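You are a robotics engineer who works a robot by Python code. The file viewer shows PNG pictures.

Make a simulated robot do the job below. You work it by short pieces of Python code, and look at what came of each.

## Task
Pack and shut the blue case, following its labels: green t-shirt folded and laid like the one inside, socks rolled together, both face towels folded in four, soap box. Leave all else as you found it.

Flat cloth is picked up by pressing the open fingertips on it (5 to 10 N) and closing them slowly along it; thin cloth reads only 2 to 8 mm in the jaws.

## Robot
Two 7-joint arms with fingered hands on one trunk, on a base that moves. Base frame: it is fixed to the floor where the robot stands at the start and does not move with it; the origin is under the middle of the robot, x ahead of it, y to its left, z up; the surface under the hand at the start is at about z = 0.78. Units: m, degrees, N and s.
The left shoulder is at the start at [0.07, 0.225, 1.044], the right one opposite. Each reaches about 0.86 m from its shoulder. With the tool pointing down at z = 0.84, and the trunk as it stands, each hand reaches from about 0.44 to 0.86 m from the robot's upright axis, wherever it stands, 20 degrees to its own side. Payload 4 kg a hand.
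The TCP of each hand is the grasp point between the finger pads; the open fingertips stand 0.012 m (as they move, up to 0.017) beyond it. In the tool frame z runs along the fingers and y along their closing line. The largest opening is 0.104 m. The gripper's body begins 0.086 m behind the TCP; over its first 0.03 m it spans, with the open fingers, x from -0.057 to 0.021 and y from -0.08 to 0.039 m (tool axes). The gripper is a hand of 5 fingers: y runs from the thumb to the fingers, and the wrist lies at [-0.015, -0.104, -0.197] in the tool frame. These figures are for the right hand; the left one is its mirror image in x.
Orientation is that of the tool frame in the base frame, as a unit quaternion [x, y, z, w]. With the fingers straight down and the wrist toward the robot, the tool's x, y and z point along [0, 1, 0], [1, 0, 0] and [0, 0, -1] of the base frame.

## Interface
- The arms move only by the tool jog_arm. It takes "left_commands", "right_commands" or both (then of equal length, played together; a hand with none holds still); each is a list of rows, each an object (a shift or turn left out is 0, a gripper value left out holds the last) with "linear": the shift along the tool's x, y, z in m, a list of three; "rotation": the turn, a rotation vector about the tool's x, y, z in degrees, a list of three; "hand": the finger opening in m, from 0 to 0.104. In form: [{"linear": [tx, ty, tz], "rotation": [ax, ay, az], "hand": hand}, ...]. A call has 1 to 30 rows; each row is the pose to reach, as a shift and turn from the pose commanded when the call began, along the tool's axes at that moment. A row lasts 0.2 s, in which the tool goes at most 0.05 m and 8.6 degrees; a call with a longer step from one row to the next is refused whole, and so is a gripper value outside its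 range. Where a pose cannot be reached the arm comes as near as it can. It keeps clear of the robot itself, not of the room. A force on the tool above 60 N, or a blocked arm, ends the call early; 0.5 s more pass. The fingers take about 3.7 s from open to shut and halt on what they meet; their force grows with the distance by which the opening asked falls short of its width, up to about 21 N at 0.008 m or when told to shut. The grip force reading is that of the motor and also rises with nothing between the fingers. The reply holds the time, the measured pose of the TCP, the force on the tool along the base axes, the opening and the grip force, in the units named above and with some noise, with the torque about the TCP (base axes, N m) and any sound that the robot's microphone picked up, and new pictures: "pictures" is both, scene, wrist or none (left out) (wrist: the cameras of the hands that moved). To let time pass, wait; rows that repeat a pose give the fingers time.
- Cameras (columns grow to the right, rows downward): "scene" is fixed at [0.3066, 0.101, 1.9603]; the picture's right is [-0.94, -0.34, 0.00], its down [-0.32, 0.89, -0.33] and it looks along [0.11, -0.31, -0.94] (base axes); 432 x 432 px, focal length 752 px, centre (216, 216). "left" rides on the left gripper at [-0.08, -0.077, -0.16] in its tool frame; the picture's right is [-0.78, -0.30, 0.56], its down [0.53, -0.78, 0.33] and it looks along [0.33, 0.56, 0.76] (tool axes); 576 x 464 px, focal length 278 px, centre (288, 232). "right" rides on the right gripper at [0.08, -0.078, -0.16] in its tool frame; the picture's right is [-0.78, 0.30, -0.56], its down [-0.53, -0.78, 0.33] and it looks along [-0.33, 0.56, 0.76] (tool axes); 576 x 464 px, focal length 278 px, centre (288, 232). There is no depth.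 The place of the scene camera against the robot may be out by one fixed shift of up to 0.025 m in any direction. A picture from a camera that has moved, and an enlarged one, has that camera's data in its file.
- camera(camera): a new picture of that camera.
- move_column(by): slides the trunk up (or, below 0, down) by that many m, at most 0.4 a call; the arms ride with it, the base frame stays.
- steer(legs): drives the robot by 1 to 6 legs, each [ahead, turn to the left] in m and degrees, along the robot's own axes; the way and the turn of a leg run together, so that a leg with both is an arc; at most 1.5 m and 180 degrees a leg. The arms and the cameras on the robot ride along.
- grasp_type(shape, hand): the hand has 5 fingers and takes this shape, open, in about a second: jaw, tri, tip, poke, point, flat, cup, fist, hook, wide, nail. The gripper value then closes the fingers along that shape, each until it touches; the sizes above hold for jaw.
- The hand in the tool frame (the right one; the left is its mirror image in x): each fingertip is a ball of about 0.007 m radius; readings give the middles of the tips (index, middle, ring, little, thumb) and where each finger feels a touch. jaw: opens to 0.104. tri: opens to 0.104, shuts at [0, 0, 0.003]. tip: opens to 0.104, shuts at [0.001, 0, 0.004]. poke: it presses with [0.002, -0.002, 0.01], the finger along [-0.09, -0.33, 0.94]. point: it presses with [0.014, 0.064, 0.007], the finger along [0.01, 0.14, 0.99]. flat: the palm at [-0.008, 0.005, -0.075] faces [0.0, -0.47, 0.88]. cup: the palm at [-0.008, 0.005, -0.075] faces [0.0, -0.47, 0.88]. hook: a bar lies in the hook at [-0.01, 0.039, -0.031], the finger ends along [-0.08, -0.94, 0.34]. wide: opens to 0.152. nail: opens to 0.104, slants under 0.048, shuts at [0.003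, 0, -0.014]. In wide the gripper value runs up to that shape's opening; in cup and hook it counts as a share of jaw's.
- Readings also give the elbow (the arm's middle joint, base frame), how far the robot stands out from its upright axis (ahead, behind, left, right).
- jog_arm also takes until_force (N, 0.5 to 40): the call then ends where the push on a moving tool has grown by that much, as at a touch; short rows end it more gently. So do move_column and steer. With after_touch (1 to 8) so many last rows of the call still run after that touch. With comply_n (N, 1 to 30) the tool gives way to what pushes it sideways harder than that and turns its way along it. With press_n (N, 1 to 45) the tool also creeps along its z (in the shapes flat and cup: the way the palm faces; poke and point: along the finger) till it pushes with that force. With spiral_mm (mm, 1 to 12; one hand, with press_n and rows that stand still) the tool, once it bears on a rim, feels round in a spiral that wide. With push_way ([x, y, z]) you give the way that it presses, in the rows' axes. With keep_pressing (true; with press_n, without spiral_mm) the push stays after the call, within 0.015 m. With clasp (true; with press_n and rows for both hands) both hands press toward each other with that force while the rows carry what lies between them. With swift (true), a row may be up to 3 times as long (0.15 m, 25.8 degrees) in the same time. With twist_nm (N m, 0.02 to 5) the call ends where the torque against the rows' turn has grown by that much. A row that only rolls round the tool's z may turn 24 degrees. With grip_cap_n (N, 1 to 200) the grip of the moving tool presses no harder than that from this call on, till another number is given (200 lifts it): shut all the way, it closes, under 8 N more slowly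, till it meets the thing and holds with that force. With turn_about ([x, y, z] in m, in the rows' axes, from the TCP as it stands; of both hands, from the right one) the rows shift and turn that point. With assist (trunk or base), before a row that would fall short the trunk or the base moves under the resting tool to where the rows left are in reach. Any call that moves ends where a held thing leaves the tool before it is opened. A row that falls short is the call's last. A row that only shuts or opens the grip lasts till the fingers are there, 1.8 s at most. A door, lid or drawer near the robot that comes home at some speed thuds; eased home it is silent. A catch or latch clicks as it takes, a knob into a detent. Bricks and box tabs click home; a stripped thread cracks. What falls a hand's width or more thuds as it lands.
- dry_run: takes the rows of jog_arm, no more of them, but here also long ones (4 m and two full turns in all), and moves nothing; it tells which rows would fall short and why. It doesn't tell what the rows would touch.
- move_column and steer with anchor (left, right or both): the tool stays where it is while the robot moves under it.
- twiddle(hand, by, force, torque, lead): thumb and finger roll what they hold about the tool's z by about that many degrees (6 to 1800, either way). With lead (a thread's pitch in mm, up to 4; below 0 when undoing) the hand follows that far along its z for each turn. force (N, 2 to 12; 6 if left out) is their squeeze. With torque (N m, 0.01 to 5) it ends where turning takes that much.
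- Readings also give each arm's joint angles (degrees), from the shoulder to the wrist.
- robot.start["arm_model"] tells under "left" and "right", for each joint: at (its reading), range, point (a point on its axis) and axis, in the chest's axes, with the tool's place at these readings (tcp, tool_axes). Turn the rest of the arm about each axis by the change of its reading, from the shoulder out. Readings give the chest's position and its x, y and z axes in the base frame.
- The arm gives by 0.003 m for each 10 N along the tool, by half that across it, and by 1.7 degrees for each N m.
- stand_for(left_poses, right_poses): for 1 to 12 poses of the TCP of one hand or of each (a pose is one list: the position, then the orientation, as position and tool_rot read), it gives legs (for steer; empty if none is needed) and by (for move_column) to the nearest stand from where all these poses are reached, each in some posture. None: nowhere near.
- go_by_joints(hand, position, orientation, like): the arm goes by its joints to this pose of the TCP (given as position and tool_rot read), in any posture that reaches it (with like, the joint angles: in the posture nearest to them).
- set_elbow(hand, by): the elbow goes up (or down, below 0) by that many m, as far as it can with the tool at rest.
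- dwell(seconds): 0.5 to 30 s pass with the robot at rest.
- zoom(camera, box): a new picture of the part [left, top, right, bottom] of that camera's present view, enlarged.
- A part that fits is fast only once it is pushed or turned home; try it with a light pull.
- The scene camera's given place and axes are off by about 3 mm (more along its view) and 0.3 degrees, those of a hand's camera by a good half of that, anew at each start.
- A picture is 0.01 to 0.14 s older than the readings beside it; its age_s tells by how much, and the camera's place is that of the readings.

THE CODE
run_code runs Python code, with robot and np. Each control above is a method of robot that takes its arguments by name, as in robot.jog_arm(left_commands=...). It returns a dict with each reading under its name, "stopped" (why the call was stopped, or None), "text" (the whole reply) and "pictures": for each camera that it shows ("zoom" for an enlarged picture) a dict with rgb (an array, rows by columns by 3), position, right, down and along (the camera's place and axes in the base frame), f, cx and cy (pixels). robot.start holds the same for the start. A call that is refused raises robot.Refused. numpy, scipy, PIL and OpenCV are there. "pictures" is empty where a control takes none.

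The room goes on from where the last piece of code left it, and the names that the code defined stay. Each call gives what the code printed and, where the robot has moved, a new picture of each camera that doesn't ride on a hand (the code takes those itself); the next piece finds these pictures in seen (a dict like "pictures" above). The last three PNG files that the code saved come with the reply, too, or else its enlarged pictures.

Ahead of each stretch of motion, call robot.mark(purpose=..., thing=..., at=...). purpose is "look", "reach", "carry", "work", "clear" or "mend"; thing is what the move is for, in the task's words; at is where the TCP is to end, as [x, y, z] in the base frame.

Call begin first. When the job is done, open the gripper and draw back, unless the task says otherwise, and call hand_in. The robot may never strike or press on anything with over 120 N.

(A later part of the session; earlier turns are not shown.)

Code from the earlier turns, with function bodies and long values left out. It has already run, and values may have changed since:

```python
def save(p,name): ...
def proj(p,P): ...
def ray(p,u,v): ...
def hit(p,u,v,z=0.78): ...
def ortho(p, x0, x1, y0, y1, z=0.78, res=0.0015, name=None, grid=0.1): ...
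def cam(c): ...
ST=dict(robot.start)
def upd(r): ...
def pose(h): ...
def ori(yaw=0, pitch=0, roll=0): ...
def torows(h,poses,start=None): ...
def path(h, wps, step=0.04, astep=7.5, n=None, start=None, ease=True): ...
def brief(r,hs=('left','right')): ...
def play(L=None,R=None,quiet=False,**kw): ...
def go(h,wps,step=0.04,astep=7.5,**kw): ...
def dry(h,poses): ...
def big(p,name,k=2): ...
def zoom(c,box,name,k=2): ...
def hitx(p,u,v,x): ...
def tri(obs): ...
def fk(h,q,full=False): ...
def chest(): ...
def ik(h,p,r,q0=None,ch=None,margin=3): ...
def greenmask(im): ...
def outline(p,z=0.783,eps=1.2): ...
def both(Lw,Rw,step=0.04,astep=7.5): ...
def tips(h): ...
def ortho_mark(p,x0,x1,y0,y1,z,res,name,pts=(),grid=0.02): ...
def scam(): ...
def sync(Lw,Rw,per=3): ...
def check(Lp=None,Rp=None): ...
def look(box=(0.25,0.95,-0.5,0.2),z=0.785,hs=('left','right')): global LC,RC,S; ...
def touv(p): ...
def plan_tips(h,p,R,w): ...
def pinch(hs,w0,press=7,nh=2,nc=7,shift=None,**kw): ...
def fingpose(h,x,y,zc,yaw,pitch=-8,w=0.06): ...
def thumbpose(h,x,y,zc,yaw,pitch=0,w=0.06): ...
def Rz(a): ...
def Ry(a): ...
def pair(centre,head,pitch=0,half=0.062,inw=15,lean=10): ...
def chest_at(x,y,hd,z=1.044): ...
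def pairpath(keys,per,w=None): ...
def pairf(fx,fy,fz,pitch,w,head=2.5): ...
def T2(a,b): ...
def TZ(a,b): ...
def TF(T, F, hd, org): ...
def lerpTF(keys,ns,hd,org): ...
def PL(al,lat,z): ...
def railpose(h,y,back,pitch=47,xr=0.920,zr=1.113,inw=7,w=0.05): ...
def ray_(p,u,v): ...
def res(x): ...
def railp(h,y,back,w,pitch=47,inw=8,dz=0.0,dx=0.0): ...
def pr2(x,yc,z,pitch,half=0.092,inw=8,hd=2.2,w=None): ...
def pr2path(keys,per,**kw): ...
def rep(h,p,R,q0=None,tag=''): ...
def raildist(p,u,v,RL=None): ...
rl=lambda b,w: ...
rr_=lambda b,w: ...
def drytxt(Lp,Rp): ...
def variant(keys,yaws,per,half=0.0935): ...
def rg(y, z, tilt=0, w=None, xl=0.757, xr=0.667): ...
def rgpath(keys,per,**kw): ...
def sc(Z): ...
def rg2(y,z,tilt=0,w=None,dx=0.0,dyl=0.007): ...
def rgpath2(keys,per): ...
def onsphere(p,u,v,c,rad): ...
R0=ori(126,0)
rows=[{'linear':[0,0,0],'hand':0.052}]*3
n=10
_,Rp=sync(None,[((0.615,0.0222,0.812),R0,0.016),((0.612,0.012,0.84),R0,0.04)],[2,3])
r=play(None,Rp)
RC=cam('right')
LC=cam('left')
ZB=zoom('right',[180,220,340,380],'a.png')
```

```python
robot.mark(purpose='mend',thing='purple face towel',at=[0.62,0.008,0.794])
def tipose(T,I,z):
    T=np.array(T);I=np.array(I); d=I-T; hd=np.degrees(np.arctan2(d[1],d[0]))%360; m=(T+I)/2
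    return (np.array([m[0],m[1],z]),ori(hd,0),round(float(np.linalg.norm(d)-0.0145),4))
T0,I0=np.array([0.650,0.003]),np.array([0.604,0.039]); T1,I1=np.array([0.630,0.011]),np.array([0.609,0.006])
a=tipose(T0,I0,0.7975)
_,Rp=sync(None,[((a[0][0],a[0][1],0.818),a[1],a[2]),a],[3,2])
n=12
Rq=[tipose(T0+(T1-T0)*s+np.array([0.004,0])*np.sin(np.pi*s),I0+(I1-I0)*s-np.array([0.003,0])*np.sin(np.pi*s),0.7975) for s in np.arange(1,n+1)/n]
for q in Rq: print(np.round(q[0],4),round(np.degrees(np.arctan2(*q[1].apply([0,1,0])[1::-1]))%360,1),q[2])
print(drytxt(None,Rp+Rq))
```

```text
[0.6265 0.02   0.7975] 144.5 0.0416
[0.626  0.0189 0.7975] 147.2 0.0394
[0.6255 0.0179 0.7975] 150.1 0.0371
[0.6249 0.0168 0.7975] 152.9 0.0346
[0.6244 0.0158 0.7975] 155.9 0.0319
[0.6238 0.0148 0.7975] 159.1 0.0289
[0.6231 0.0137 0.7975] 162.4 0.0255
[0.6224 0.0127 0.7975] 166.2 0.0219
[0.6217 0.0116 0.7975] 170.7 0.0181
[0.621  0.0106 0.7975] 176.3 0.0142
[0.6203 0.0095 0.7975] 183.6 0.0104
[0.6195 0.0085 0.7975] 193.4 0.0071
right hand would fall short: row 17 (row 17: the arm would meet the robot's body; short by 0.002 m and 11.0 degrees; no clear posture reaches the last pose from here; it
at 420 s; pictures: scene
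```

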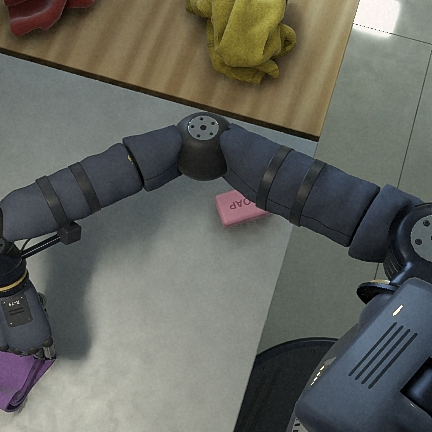

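```python
T1,I1=np.array([0.632,0.0075]),np.array([0.608,0.0095])
n=10
Rq=[tipose(T0+(T1-T0)*s+np.array([0.002,0.002])*np.sin(np.pi*s),I0+(I1-I0)*s-np.array([0.003,0])*np.sin(np.pi*s),0.7975) for s in np.arange(1,n+1)/n]
t=drytxt(None,Rp+Rq); print(t)
if t=='every row is in reach':
    r=play(None,Rp); print(np.round(tips('right'),4)[[0,4]])
    p0=pose('right')[0]
    Rq=[(np.array([q[0][0],q[0][1],p0[2]]),q[1],q[2]) for q in [a]*3+Rq+[Rq[-1]]]
    r=play(None,Rq,press_n=5); print(np.round(tips('right'),4)[[0,4]])
    RC=cam('right'); LC=cam('left'); ZB=zoom('right',[200,200,360,360],'a.png'); big(LC,'b.png'); ortho(RC,0.57,0.79,-0.05,0.17,z=0.787,res=0.00025,name='c.png',grid=0.02)
```

```text
every row is in reach
t 421.6 stopped: None
  right [0.6268 0.0212 0.7967] y [-0.79  0.62  0.  ] z [-0.  0. -1.] F [1.1, 0.5, 2.2] w 0.0432 gf 0.0 J [82.6, -4.6, -84.6, 42.1, 117.3, -95.6, -100.1] elb [0.47, -0.218, 1.005]
   right joints allow a turn about the tool's z of: [240.0, -20.0]
[[0.6046 0.0392 0.7922]
 [0.6502 0.0021 0.7943]]
t 425.0 stopped: None
  right [0.6205 0.0087 0.7919] y [-1.    0.08 -0.01] z [ 0.01  0.   -1.  ] F [0.6, 0.6, 6.3] w 0.0126 gf 11.0 J [83.8, -17.0, -88.3, 24.4, 109.1, -113.5, -135.6] elb [0.461, -0.148, 1.013]
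   right joints allow a turn about the tool's z of: [290.0, 0.0]
[[0.6131 0.0091 0.7897]
 [0.6271 0.0074 0.7911]]
at 425 s; pictures: scene, a.png, b.png, c.png
```

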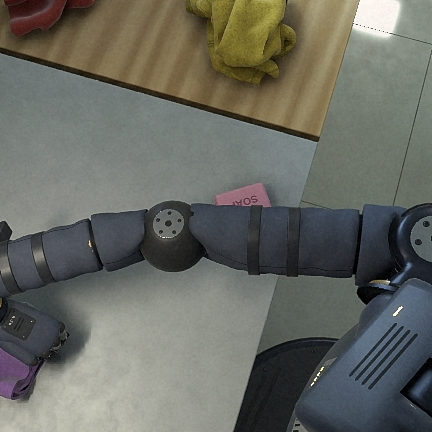

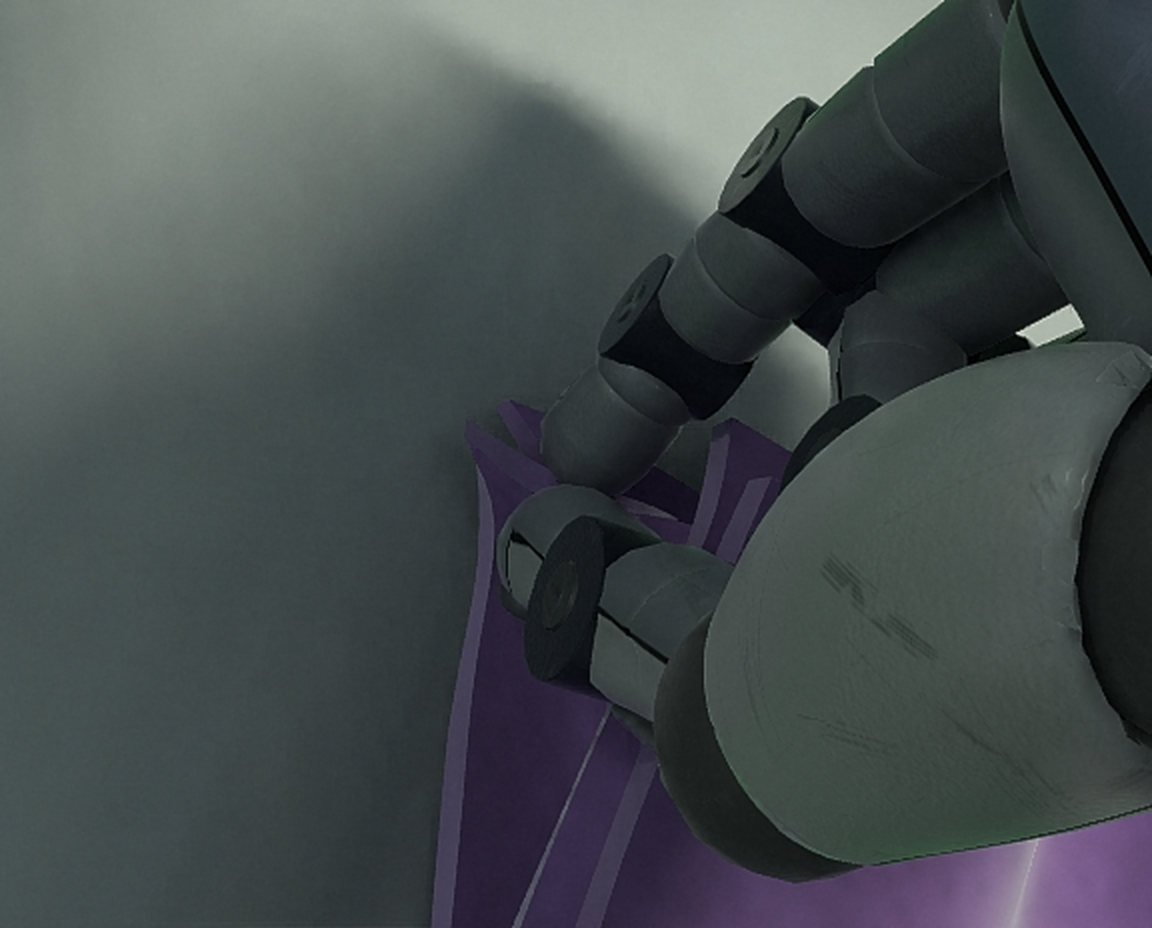

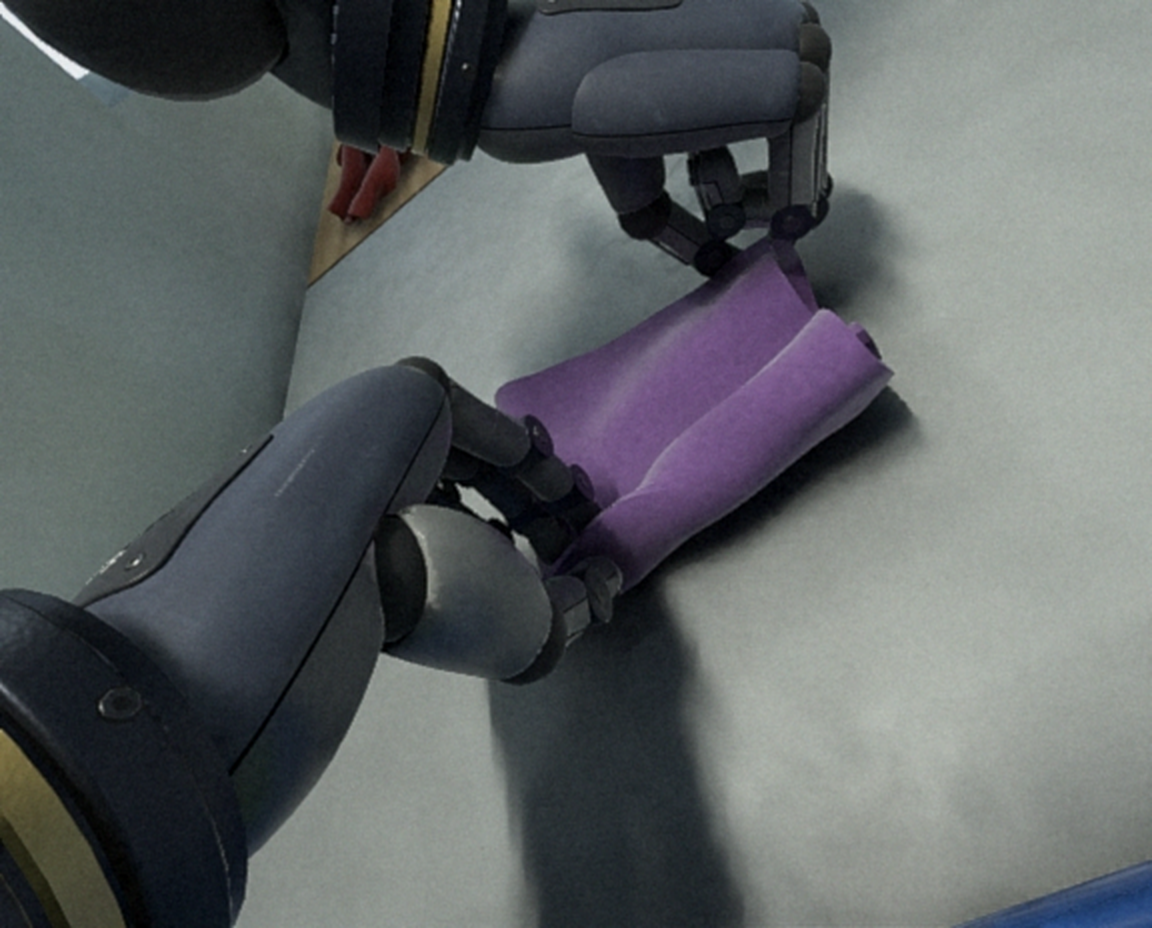

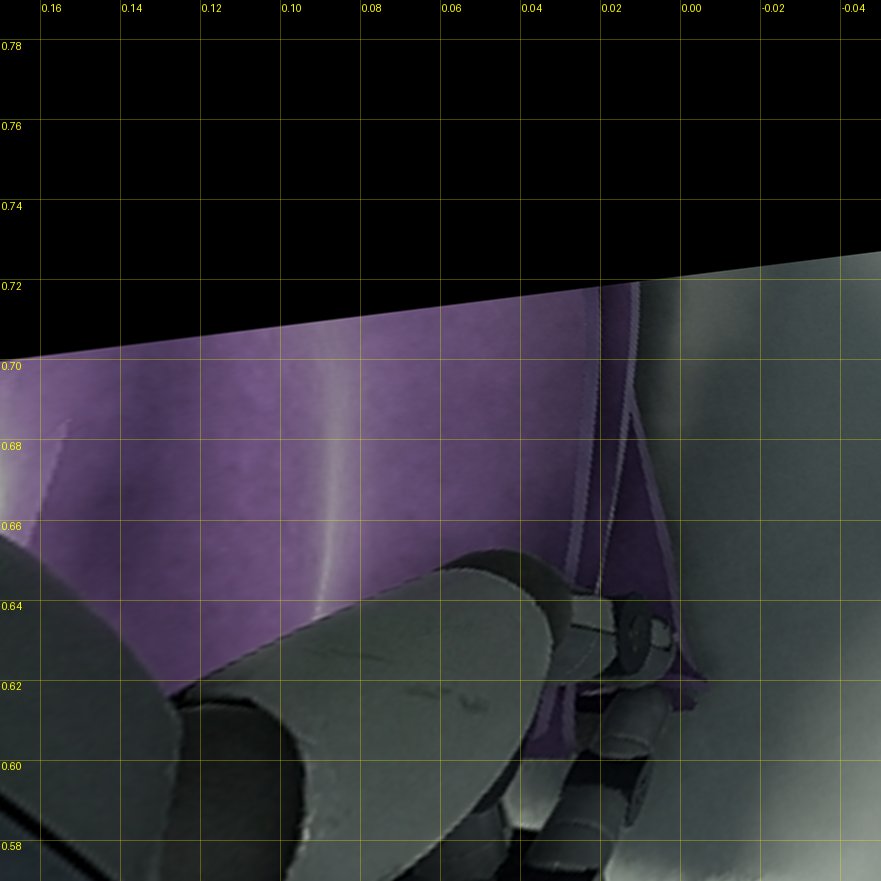

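```python
robot.mark(purpose='clear',thing='purple face towel',at=[0.69,0.07,0.89])
pR,RR=pose('right'); pL,RL=pose('left')
Rw=[(pR+[0,-0.002,0.007],RR,0.022),((0.618,-0.012,0.835),ori(168,0),0.03),((0.625,-0.10,0.89),ori(125,3),0.04),((0.645,-0.22,0.93),ori(80,9),0.05),((0.66,-0.30,0.95),ori(45,14),0.05)]
l0=(pL,RL,None); l1,_=rg2(0.131,0.813,9,0.036,-0.025,0.0); l2,_=rg2(0.128,0.86,5,0.055,-0.028,0.0)
Lw=[l0,l0,l1,l2,((0.69,0.075,0.885),ori(-90,0),0.077)]
Lp,Rp=sync(Lw,Rw,[3,2,6,6,5])
if check(Lp,Rp):
    r=play(Lp,Rp)
    RC=cam('right'); LC=cam('left'); big(LC,'a.png'); ZB=zoom('right',[20,20,200,165],'b.png'); ortho(LC,0.57,0.79,-0.05,0.17,z=0.795,res=0.00025,name='c.png',grid=0.02)
```

```text
t 431.3 stopped: None
  left [0.6899 0.0739 0.8845] y [ 0.   -1.   -0.01] z [ 0.    0.01 -1.  ] F [-2.1, -1.3, -0.4] w 0.0741 gf 0.0 J [72.0, 34.1, -52.9, 79.8, 95.1, -86.1, -43.0] elb [0.479, 0.36, 0.97]
  right [ 0.6594 -0.3014  0.9481] y [0.69 0.68 0.24] z [ 0.16  0.17 -0.97] F [-0.5, -0.6, 0.4] w 0.0477 gf 0.0 J [96.3, 62.5, -86.5, 93.6, 112.9, -51.4, -24.5] elb [0.28, -0.53, 1.066]
   left joints allow a turn about the tool's z of: [110.0, -230.0] | right joints allow a turn about the tool's z of: [210.0, -140.0]
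at 431 s; pictures: scene, a.png, b.png, c.png
```

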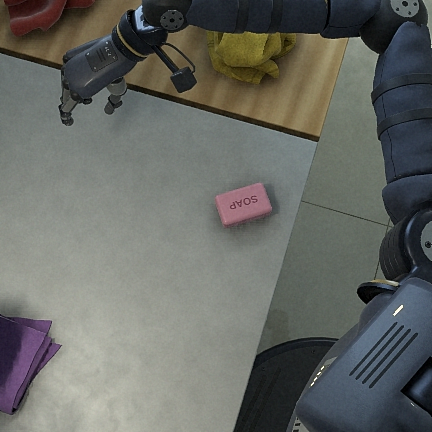

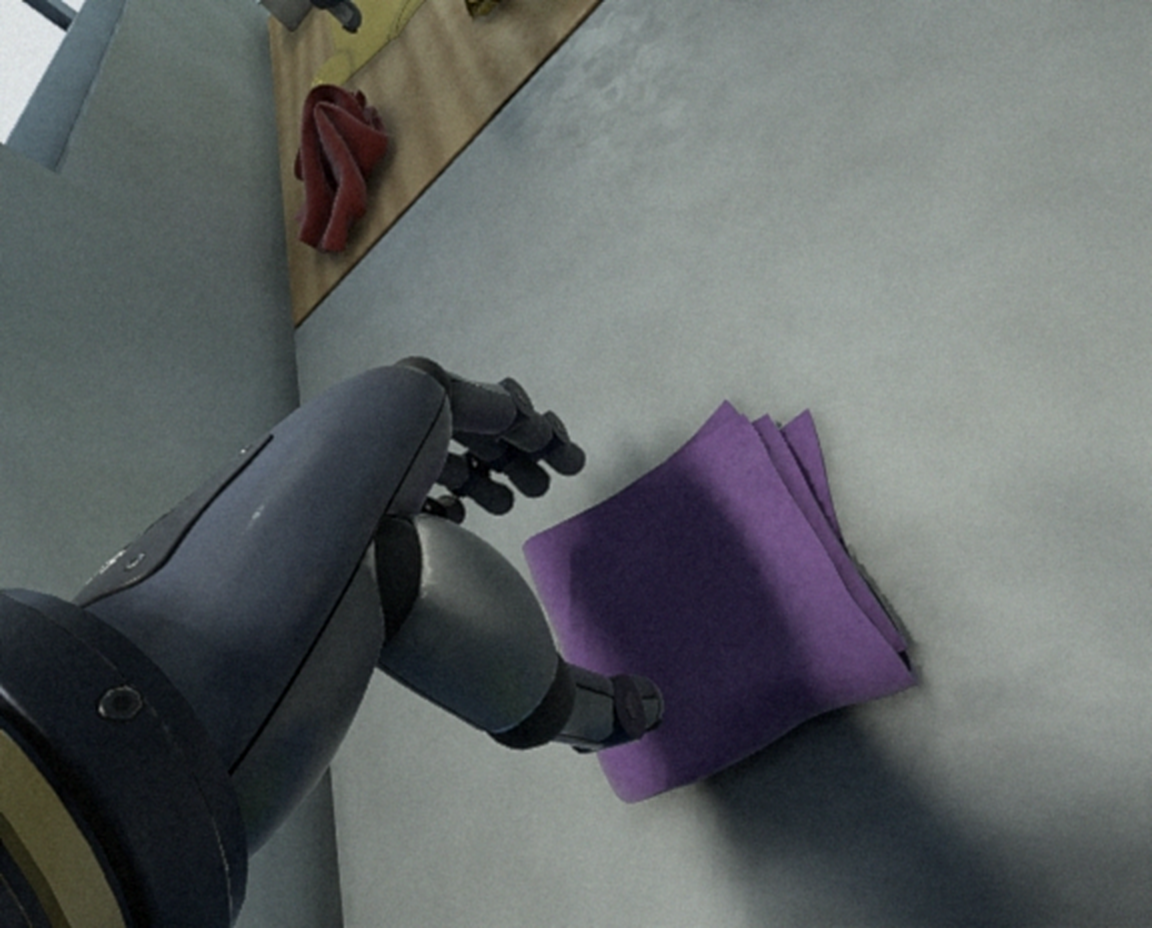

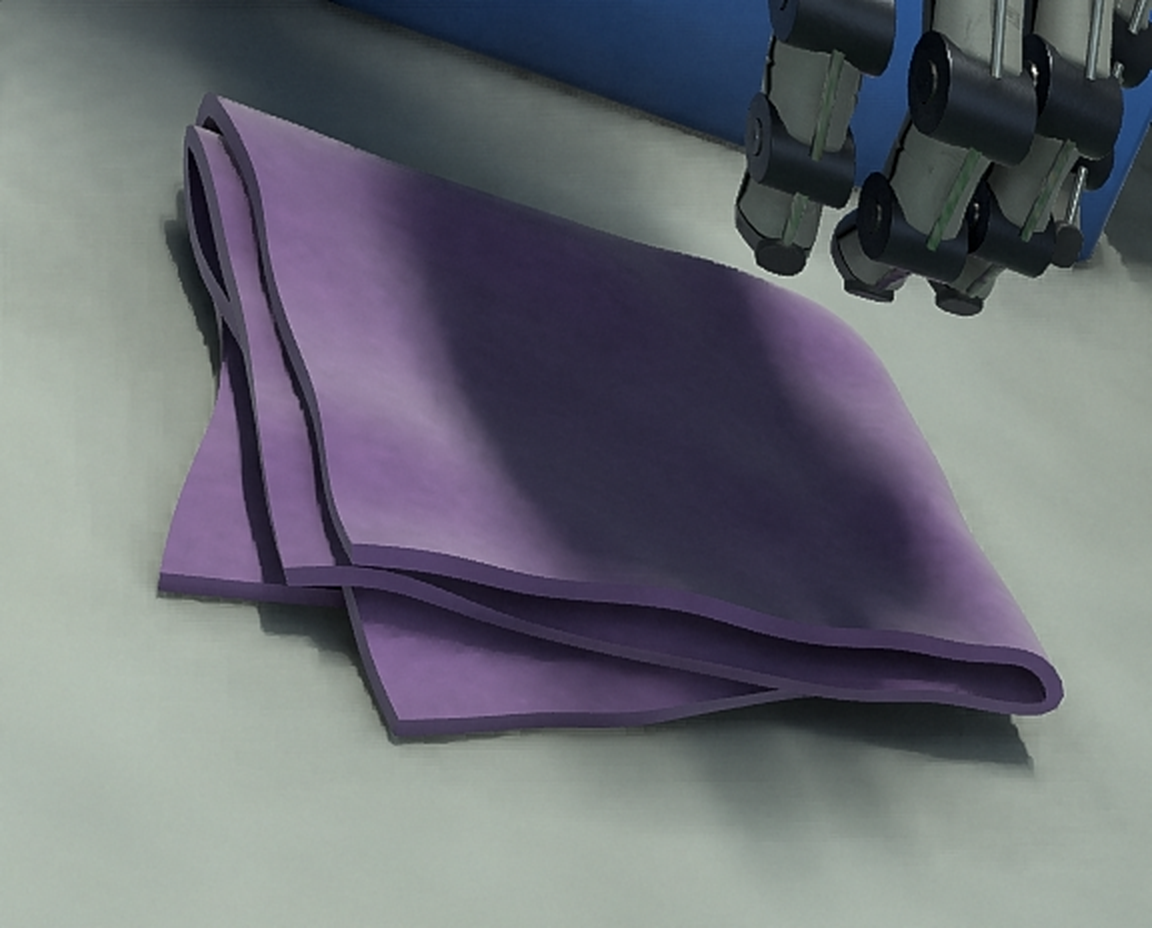

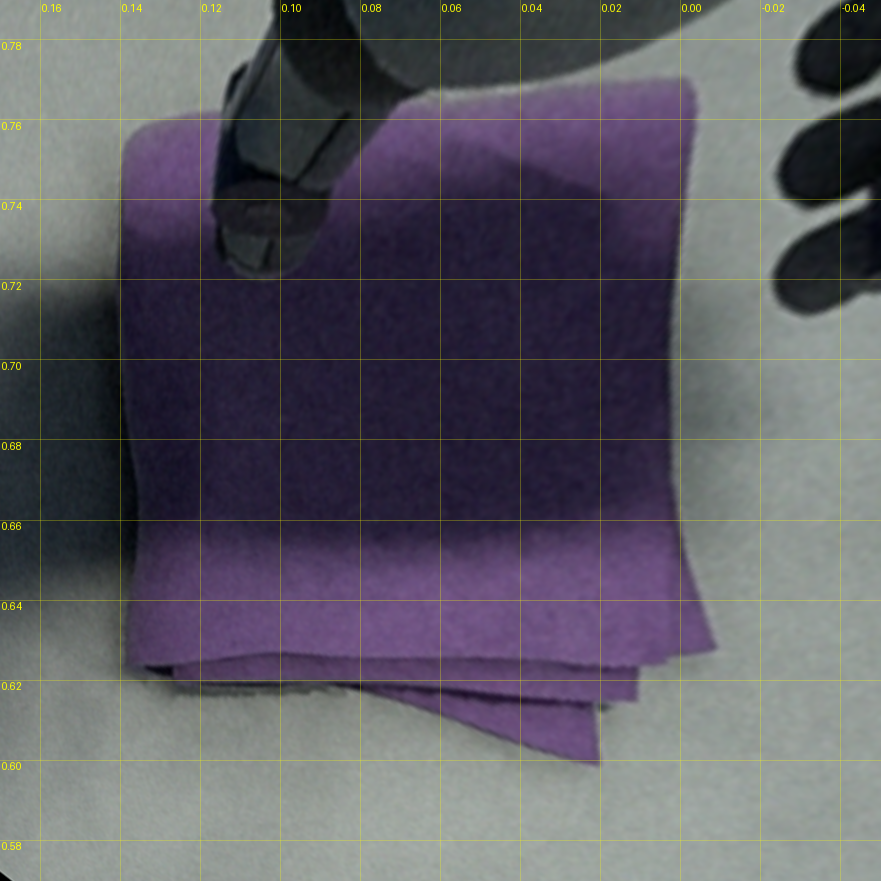

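```python
C4={}
for nm,a,b in[('L1',(809,408),(160,578)),('L2',(727,400),(397,724)),('L3',(768,414),(288,571)),('L4',(747,420),(352,547)),('tubeEnd',(524,545),(1060,690)),('foldFree',(918,682),(208,93))]:
    q,e=tri([(LC,a[0]/2,a[1]/2),(ZB,b[0]/2,b[1]/2)]); print(nm,np.round(q,4),e); C4[nm]=q
print(np.round(np.linalg.norm(C4['L1']-C4['L2']),4))
q=[117,76,-114,63,99,-55,-6]
for p,hd,pt,ro in[((0.756,0.66,0.81),3,4,0),((0.756,0.66,0.81),8,6,0),((0.785,0.66,0.85),3,8,0),((0.756,0.665,0.81),3,4,-6),((0.756,0.665,0.81),3,4,6),((0.756,0.62,0.81),3,4,0)]:
    R=ori(hd,pt,ro); w=np.array(p)+R.apply([0.015,-0.104,-0.197]); q=rep('left',np.array(p),R,q,f'{hd},{pt},{ro} wrist {np.round(w,3)} d={np.linalg.norm(w-[0.185,0.216,1.044]):.3f}')
print(ST['chest position'],ST['robot x, y, heading'],ST['stands out'],ST['trunk travel left (down, up)'])
```

```text
L1 [0.5959 0.015  0.7845] [0.0018, 0.0018]
L2 [ 0.6261 -0.0144  0.7848] [0.002, 0.002]
L3 [0.6129 0.0114 0.7946] [0.0017, 0.0017]
L4 [0.6221 0.0123 0.8022] [0.0018, 0.0018]
tubeEnd [0.7606 0.0048 0.8059] [0.001, 0.001]
foldFree [0.6214 0.1387 0.8047] [0.0011, 0.0011]
0.0422
3,4,0 wrist [0.638 0.669 0.999] d=0.642 left [0.756 0.66  0.81 ] [ 85.  61. -96.  20. 126. -51. -43.] err 0.0 0.0 elb [0.4  0.48 1.03]
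8,6,0 wrist [0.631 0.658 0.995] d=0.630 left [0.756 0.66  0.81 ] [  87.   67. -100.   33.  120.  -43.  -30.] err 0.0 0.0 elb [0.37 0.5  1.03]
3,8,0 wrist [0.654 0.668 1.031] d=0.652 left [0.785 0.66  0.85 ] [ 88.  54. -93.   7. 126. -54. -48.] err 2.2 0.9 elb [0.43 0.45 1.04]
3,4,-6 wrist [0.637 0.694 0.997] d=0.660 left [0.756 0.665 0.81 ] [ 83.  56. -92.   7. 132. -57. -50.] err 5.5 2.2 elb [0.42 0.46 1.02]
3,4,6 wrist [0.639 0.653 1.   ] d=0.632 left [0.756 0.665 0.81 ] [ 84.  53. -96.   5. 126. -54. -50.] err 6.1 2.4 elb [0.43 0.44 1.02]
3,4,0 wrist [0.638 0.629 0.999] d=0.614 left [0.756 0.62  0.81 ] [ 85.  51. -95.   5. 127. -60. -47.] err 12.8 5.2 elb [0.44 0.44 1.02]
[0.0966, 0.0013, 1.0455] [0.0918, -0.0001, -6.1] [0.65, 0.27, 0.48, 0.58] [-0.54, 0.4]
at 431 s; pictures: none, as the robot has not moved
```

```python
robot.mark(purpose='reach',thing='purple face towel',at=[0.684,0.077,0.803])
Lp=sync([((0.685,0.077,0.84),ori(-87,0),0.077),((0.684,0.077,0.806),ori(-87,0),0.077)],None,[2,3])[0]
test=Lp+path('left',[((0.69,0.09,0.87),ori(-84,0)),((0.70,0.25,0.95),ori(-50,2)),((0.735,0.55,0.945),ori(-3,5)),((0.755,0.652,0.895),ori(5.5,6,5)),((0.768,0.654,0.848),ori(5.5,7,5)),((0.742,0.654,0.809),ori(5.5,1,5))],step=0.2,astep=30,start=(Lp[-1][0],Lp[-1][1]),n=20)
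t=drytxt(test,None); print(t)
if t=='every row is in reach':
    r=play(Lp)
    r=pinch(['left'],0.077,press=6.5,nh=2,nc=11,grip_cap_n=14)
    LC=cam('left'); RC=cam('right'); big(LC,'a.png'); ZB=zoom('right',[20,20,200,165],'b.png'); S1=zoom('scene',[0,300,132,432],'c.png')
```

```text
every row is in reach
t 432.8 stopped: None
  left [0.6843 0.0771 0.8074] y [ 0.05 -1.    0.  ] z [ 0. -0. -1.] F [-1.3, 0.3, 1.8] w 0.0762 gf 0.2 J [63.8, 36.8, -55.1, 82.8, 92.0, -77.4, -44.1] elb [0.46, 0.374, 0.934]
   left joints allow a turn about the tool's z of: [120.0, -210.0]
t 437.4 stopped: None
  left [0.6839 0.0745 0.8017] y [ 0.05 -1.    0.02] z [ 0.01 -0.02 -1.  ] F [-2.7, -2.7, 7.1] w 0.0236 gf 14.6 J [62.9, 36.7, -54.9, 82.8, 92.0, -76.4, -44.8] elb [0.458, 0.374, 0.93]
   left joints allow a turn about the tool's z of: [120.0, -210.0]
at 437 s; pictures: scene, a.png, b.png, c.png
```

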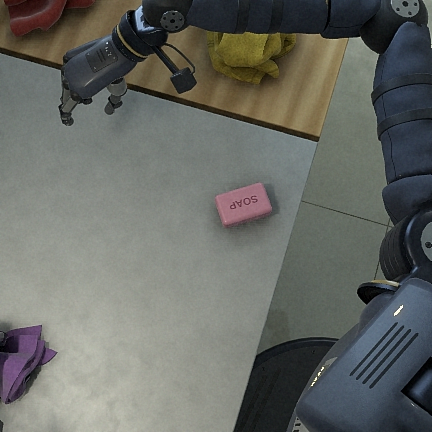

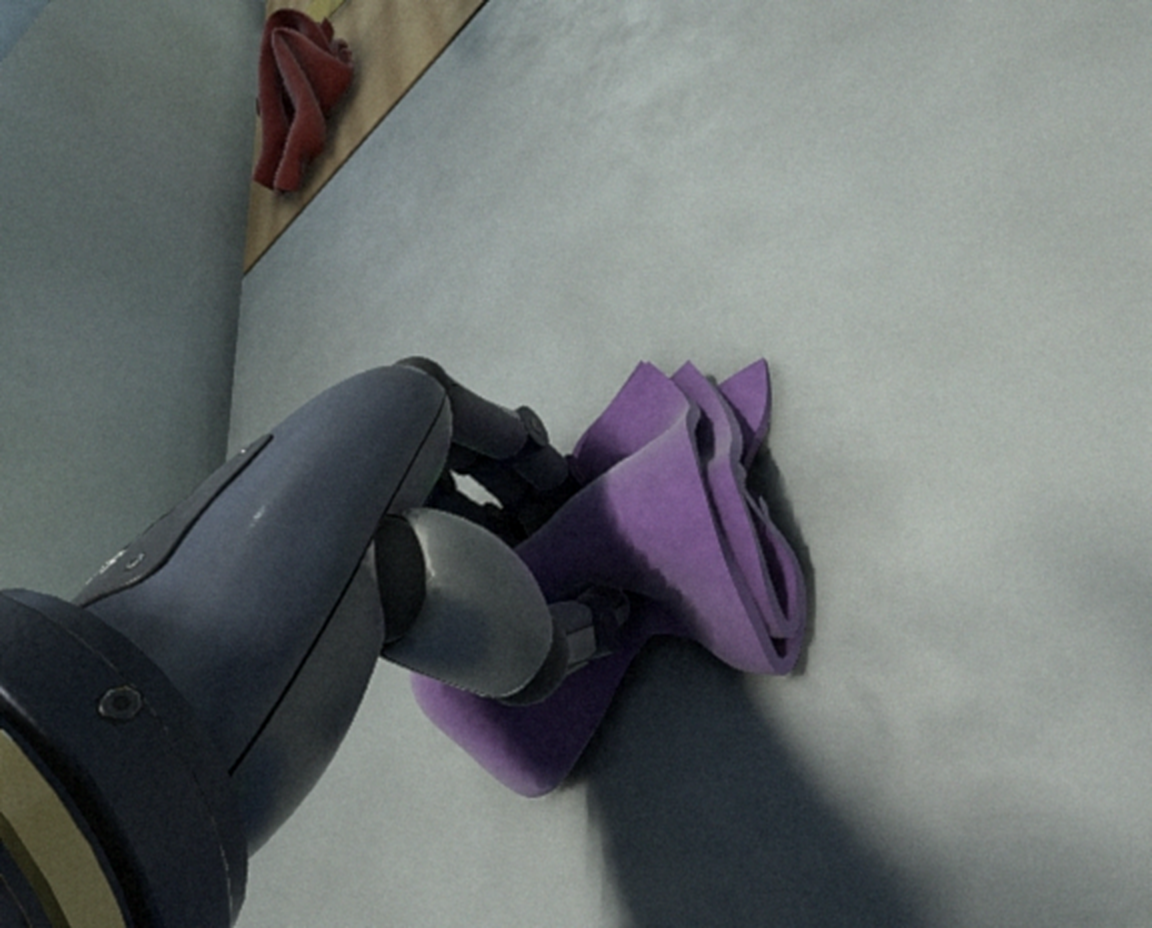

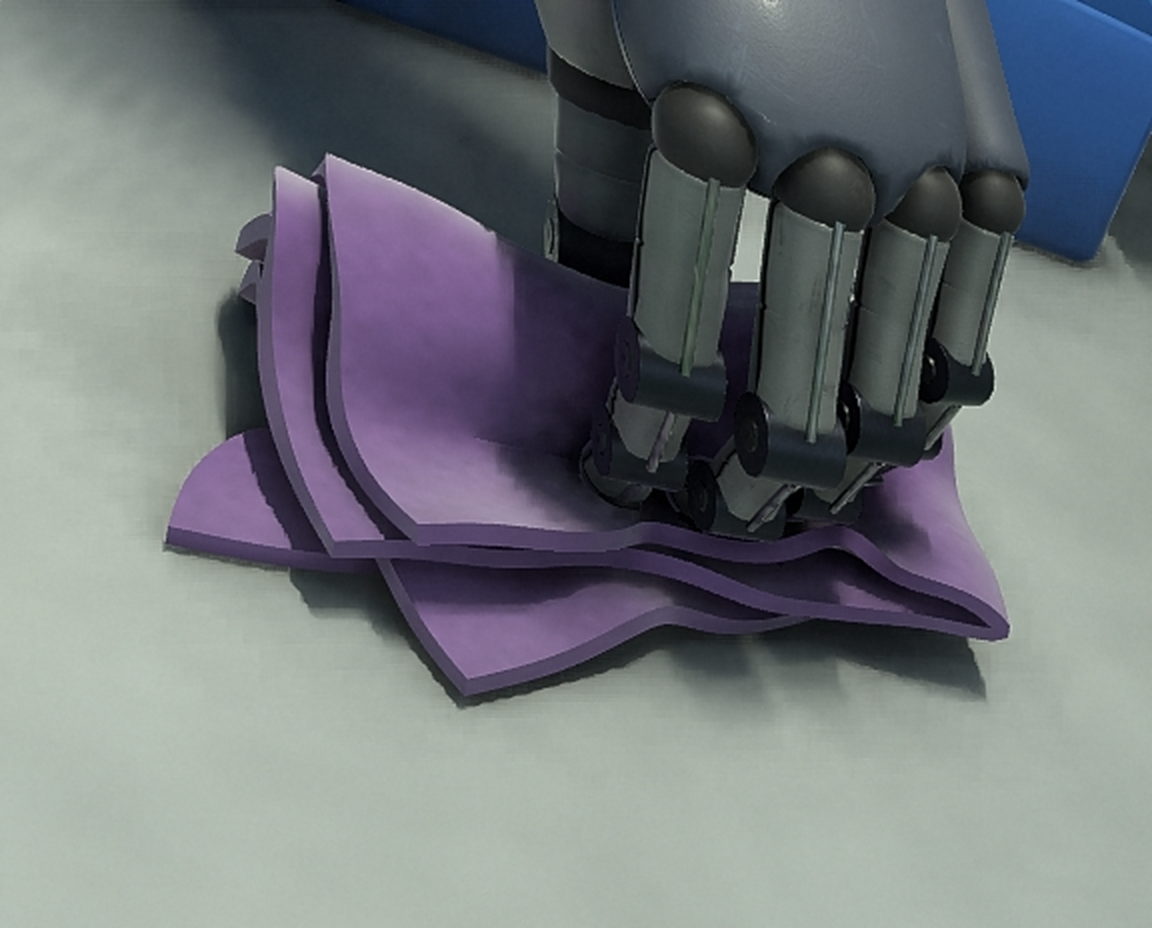

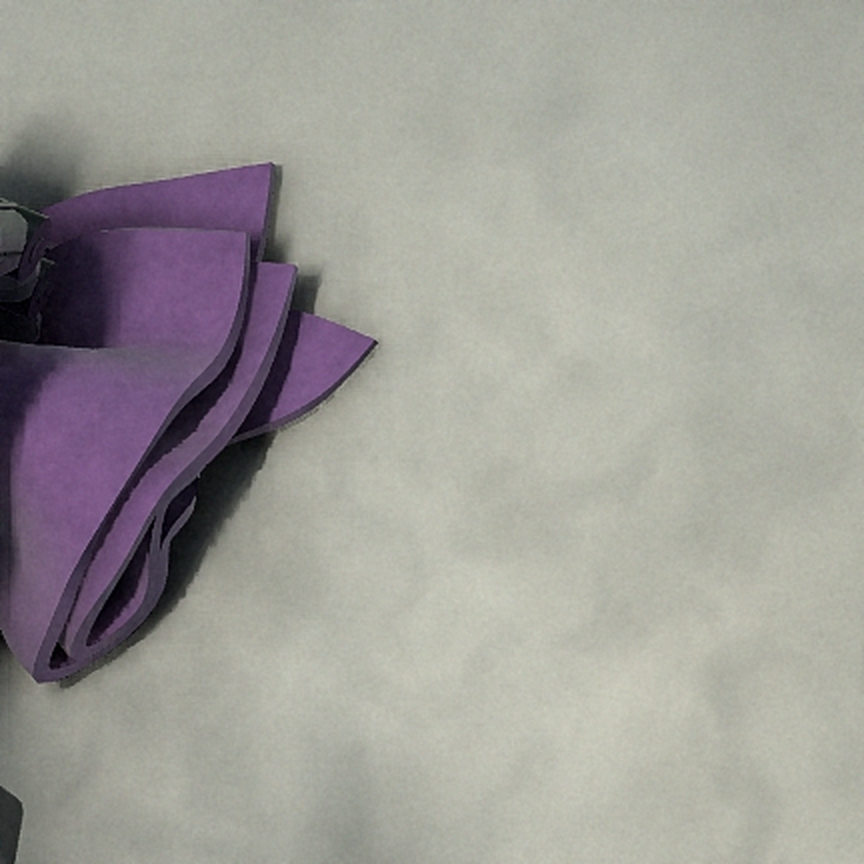

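```python
robot.mark(purpose='carry',thing='purple face towel',at=[0.742,0.654,0.809])
Lp=sync([((0.685,0.078,0.84),ori(-87,0)),((0.688,0.095,0.895),ori(-80,0))],None,[2,3])[0]
r=play(Lp)
LC=cam('left'); RC=cam('right'); big(LC,'a.png'); ZB=zoom('right',[20,0,220,161],'b.png')
```

```text
t 439.5 stopped: None
  left [0.6881 0.0961 0.8906] y [ 0.18 -0.98 -0.01] z [-0.01  0.01 -1.  ] F [-2.2, -0.4, -0.4] w 0.0169 gf 14.5 J [71.2, 38.8, -51.9, 85.3, 92.5, -83.8, -32.6] elb [0.467, 0.383, 0.9699]
   left joints allow a turn about the tool's z of: [120.0, -220.0]
at 441 s; pictures: scene, a.png, b.png
```

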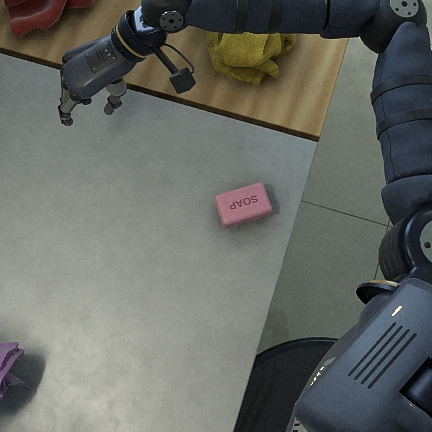

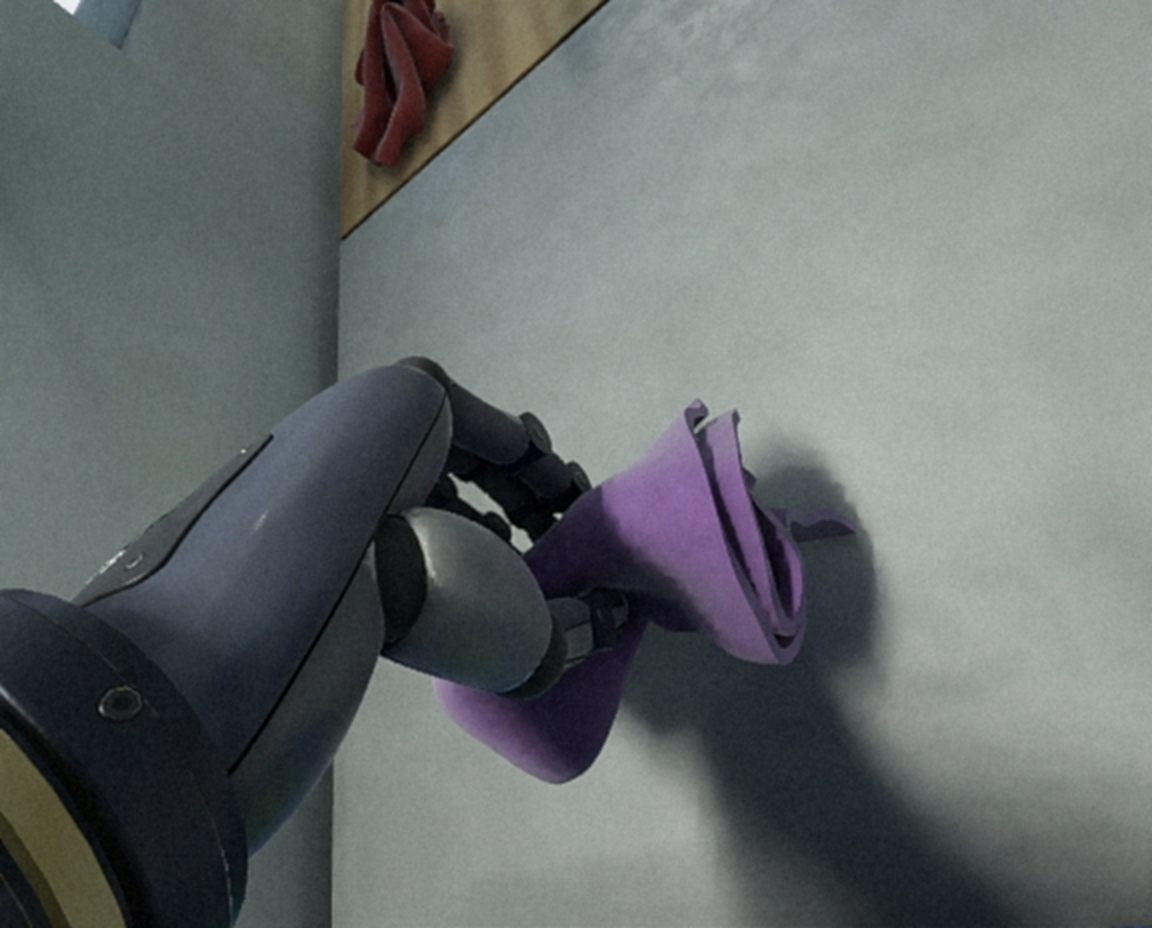

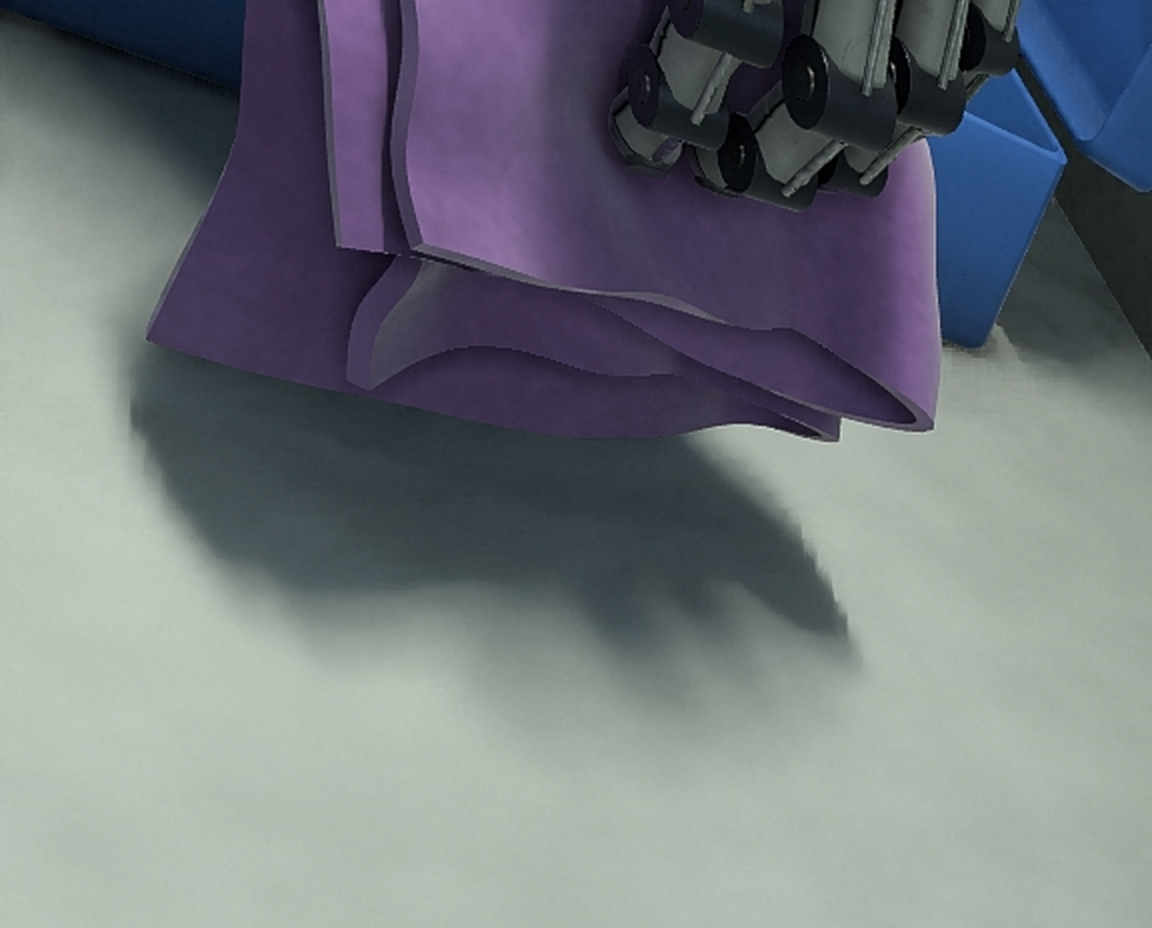

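```python
print('L1',tri([(LC,857/2,529/2),(ZB,147/2,338/2)]))
S1=zoom('scene',[0,312,120,432],'c.png'); ZB2=zoom('right',[40,0,200,100],'a.png'); big(RC,'b.png')
```

```text
L1 (array([0.60615108, 0.08817209, 0.80077409]), [0.0021, 0.0021])
at 441 s; pictures: c.png, a.png, b.png
```

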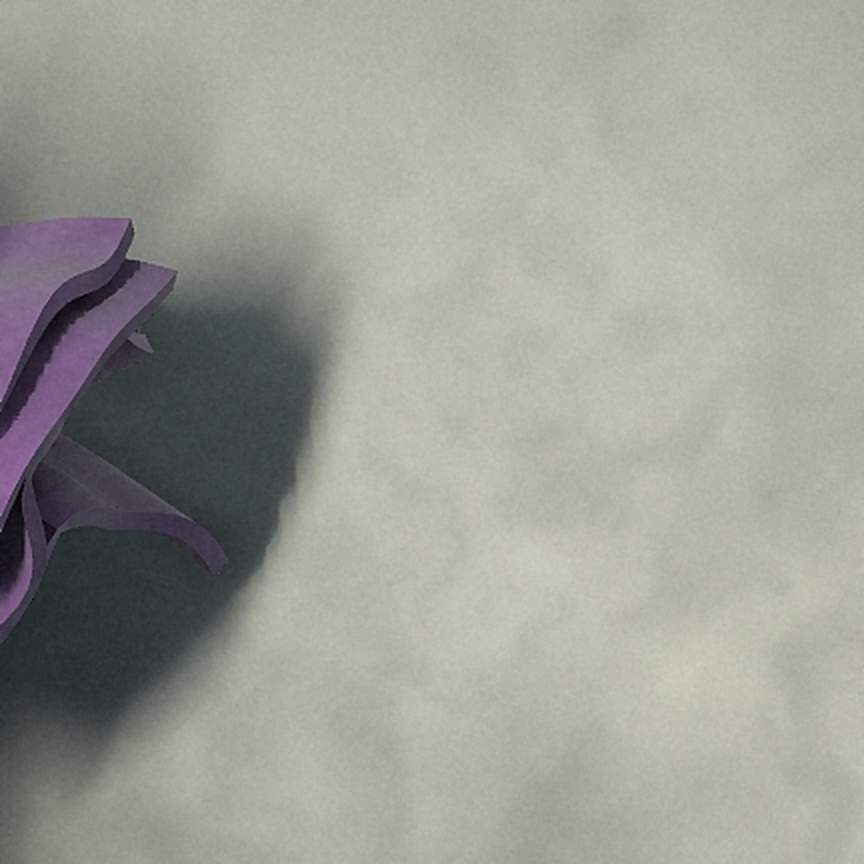

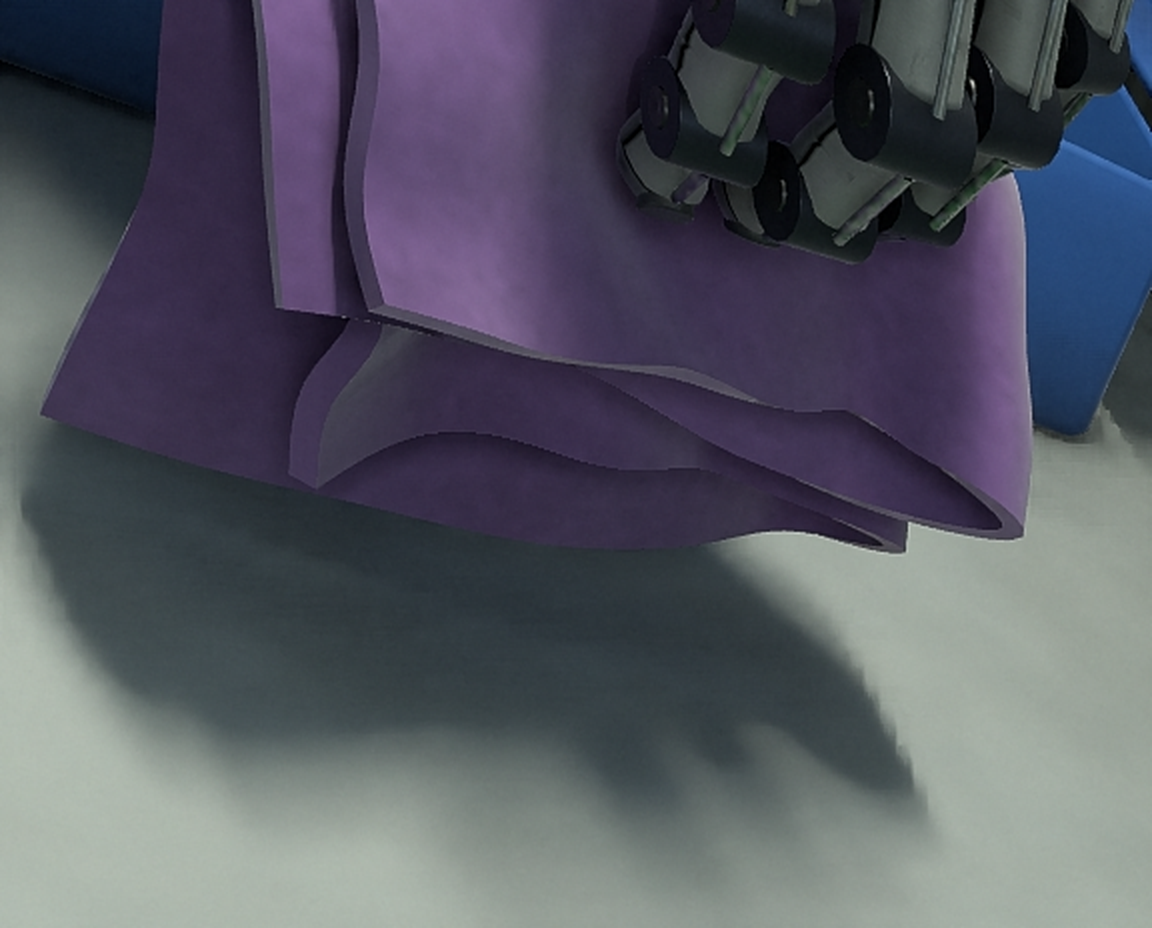

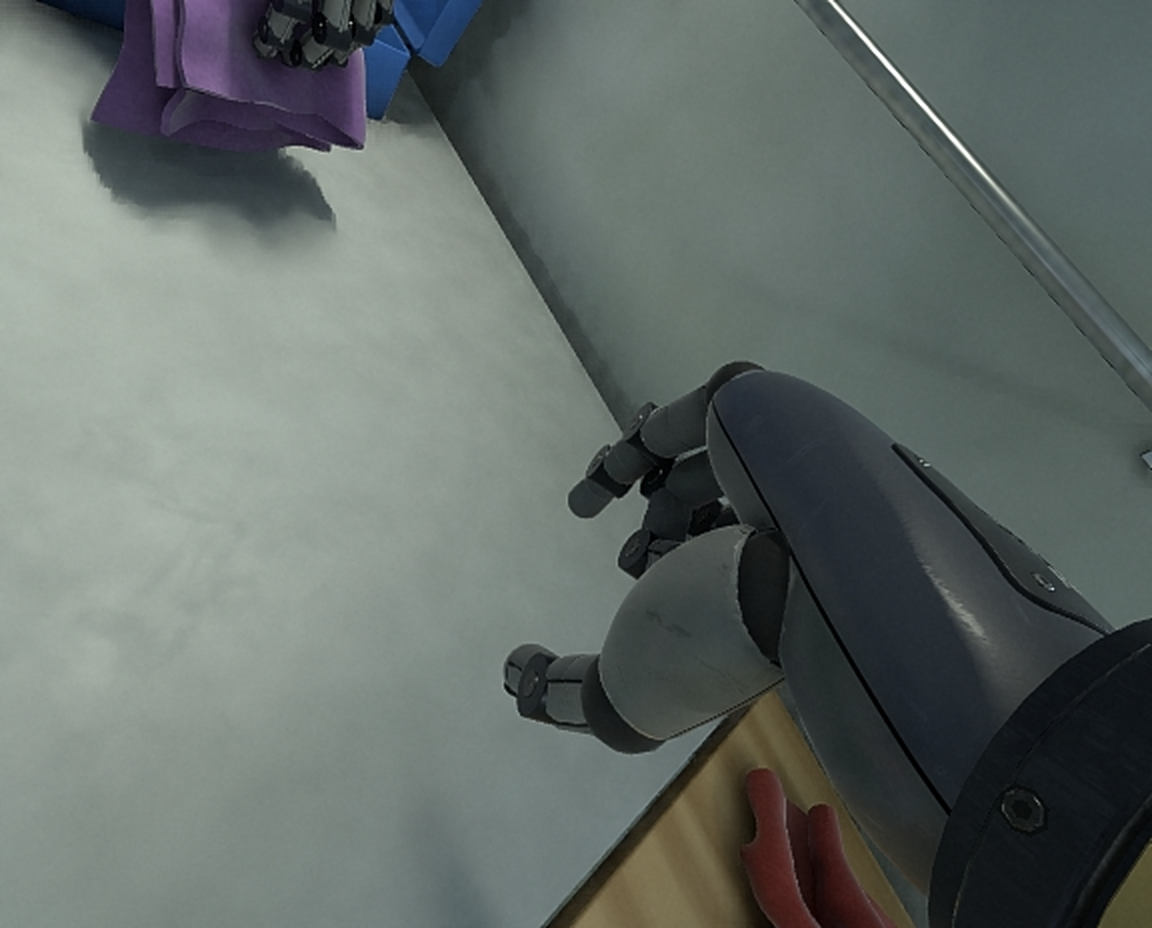

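```python
Lp=path('left',[((0.693,0.15,0.96),ori(-70,0)),((0.72,0.40,0.978),ori(-30,4)),((0.765,0.615,0.965),ori(2,11,3)),((0.792,0.652,0.925),ori(5.5,15,5))],step=0.045,astep=7)
full=Lp+[(np.array(p),ori(5.5,pt,5),None) for p,pt in[((0.79,0.653,0.90),15),((0.775,0.654,0.865),13),((0.757,0.654,0.83),9),((0.742,0.654,0.809),4)]]
t=drytxt(full,None); print(len(Lp),t)
if t=='every row is in reach':
    r=play(Lp)
    LC=cam('left'); RC=cam('right'); big(LC,'a.png'); ortho(LC,0.64,0.90,0.46,0.78,z=0.80,res=0.0003,name='b.png',grid=0.02)
```

```text
16 every row is in reach
t 444.4 stopped: None
  left [0.7916 0.6523 0.9245] y [0.96 0.09 0.26] z [ 0.25  0.11 -0.96] F [-1.7, -0.8, -1.2] w 0.0143 gf 14.4 J [74.3, 63.7, -40.6, 39.3, 72.2, -55.5, -24.1] elb [0.377, 0.489, 1.0159]
   left joints allow a turn about the tool's z of: [10.0, -90.0]
at 445 s; pictures: scene, a.png, b.png
```

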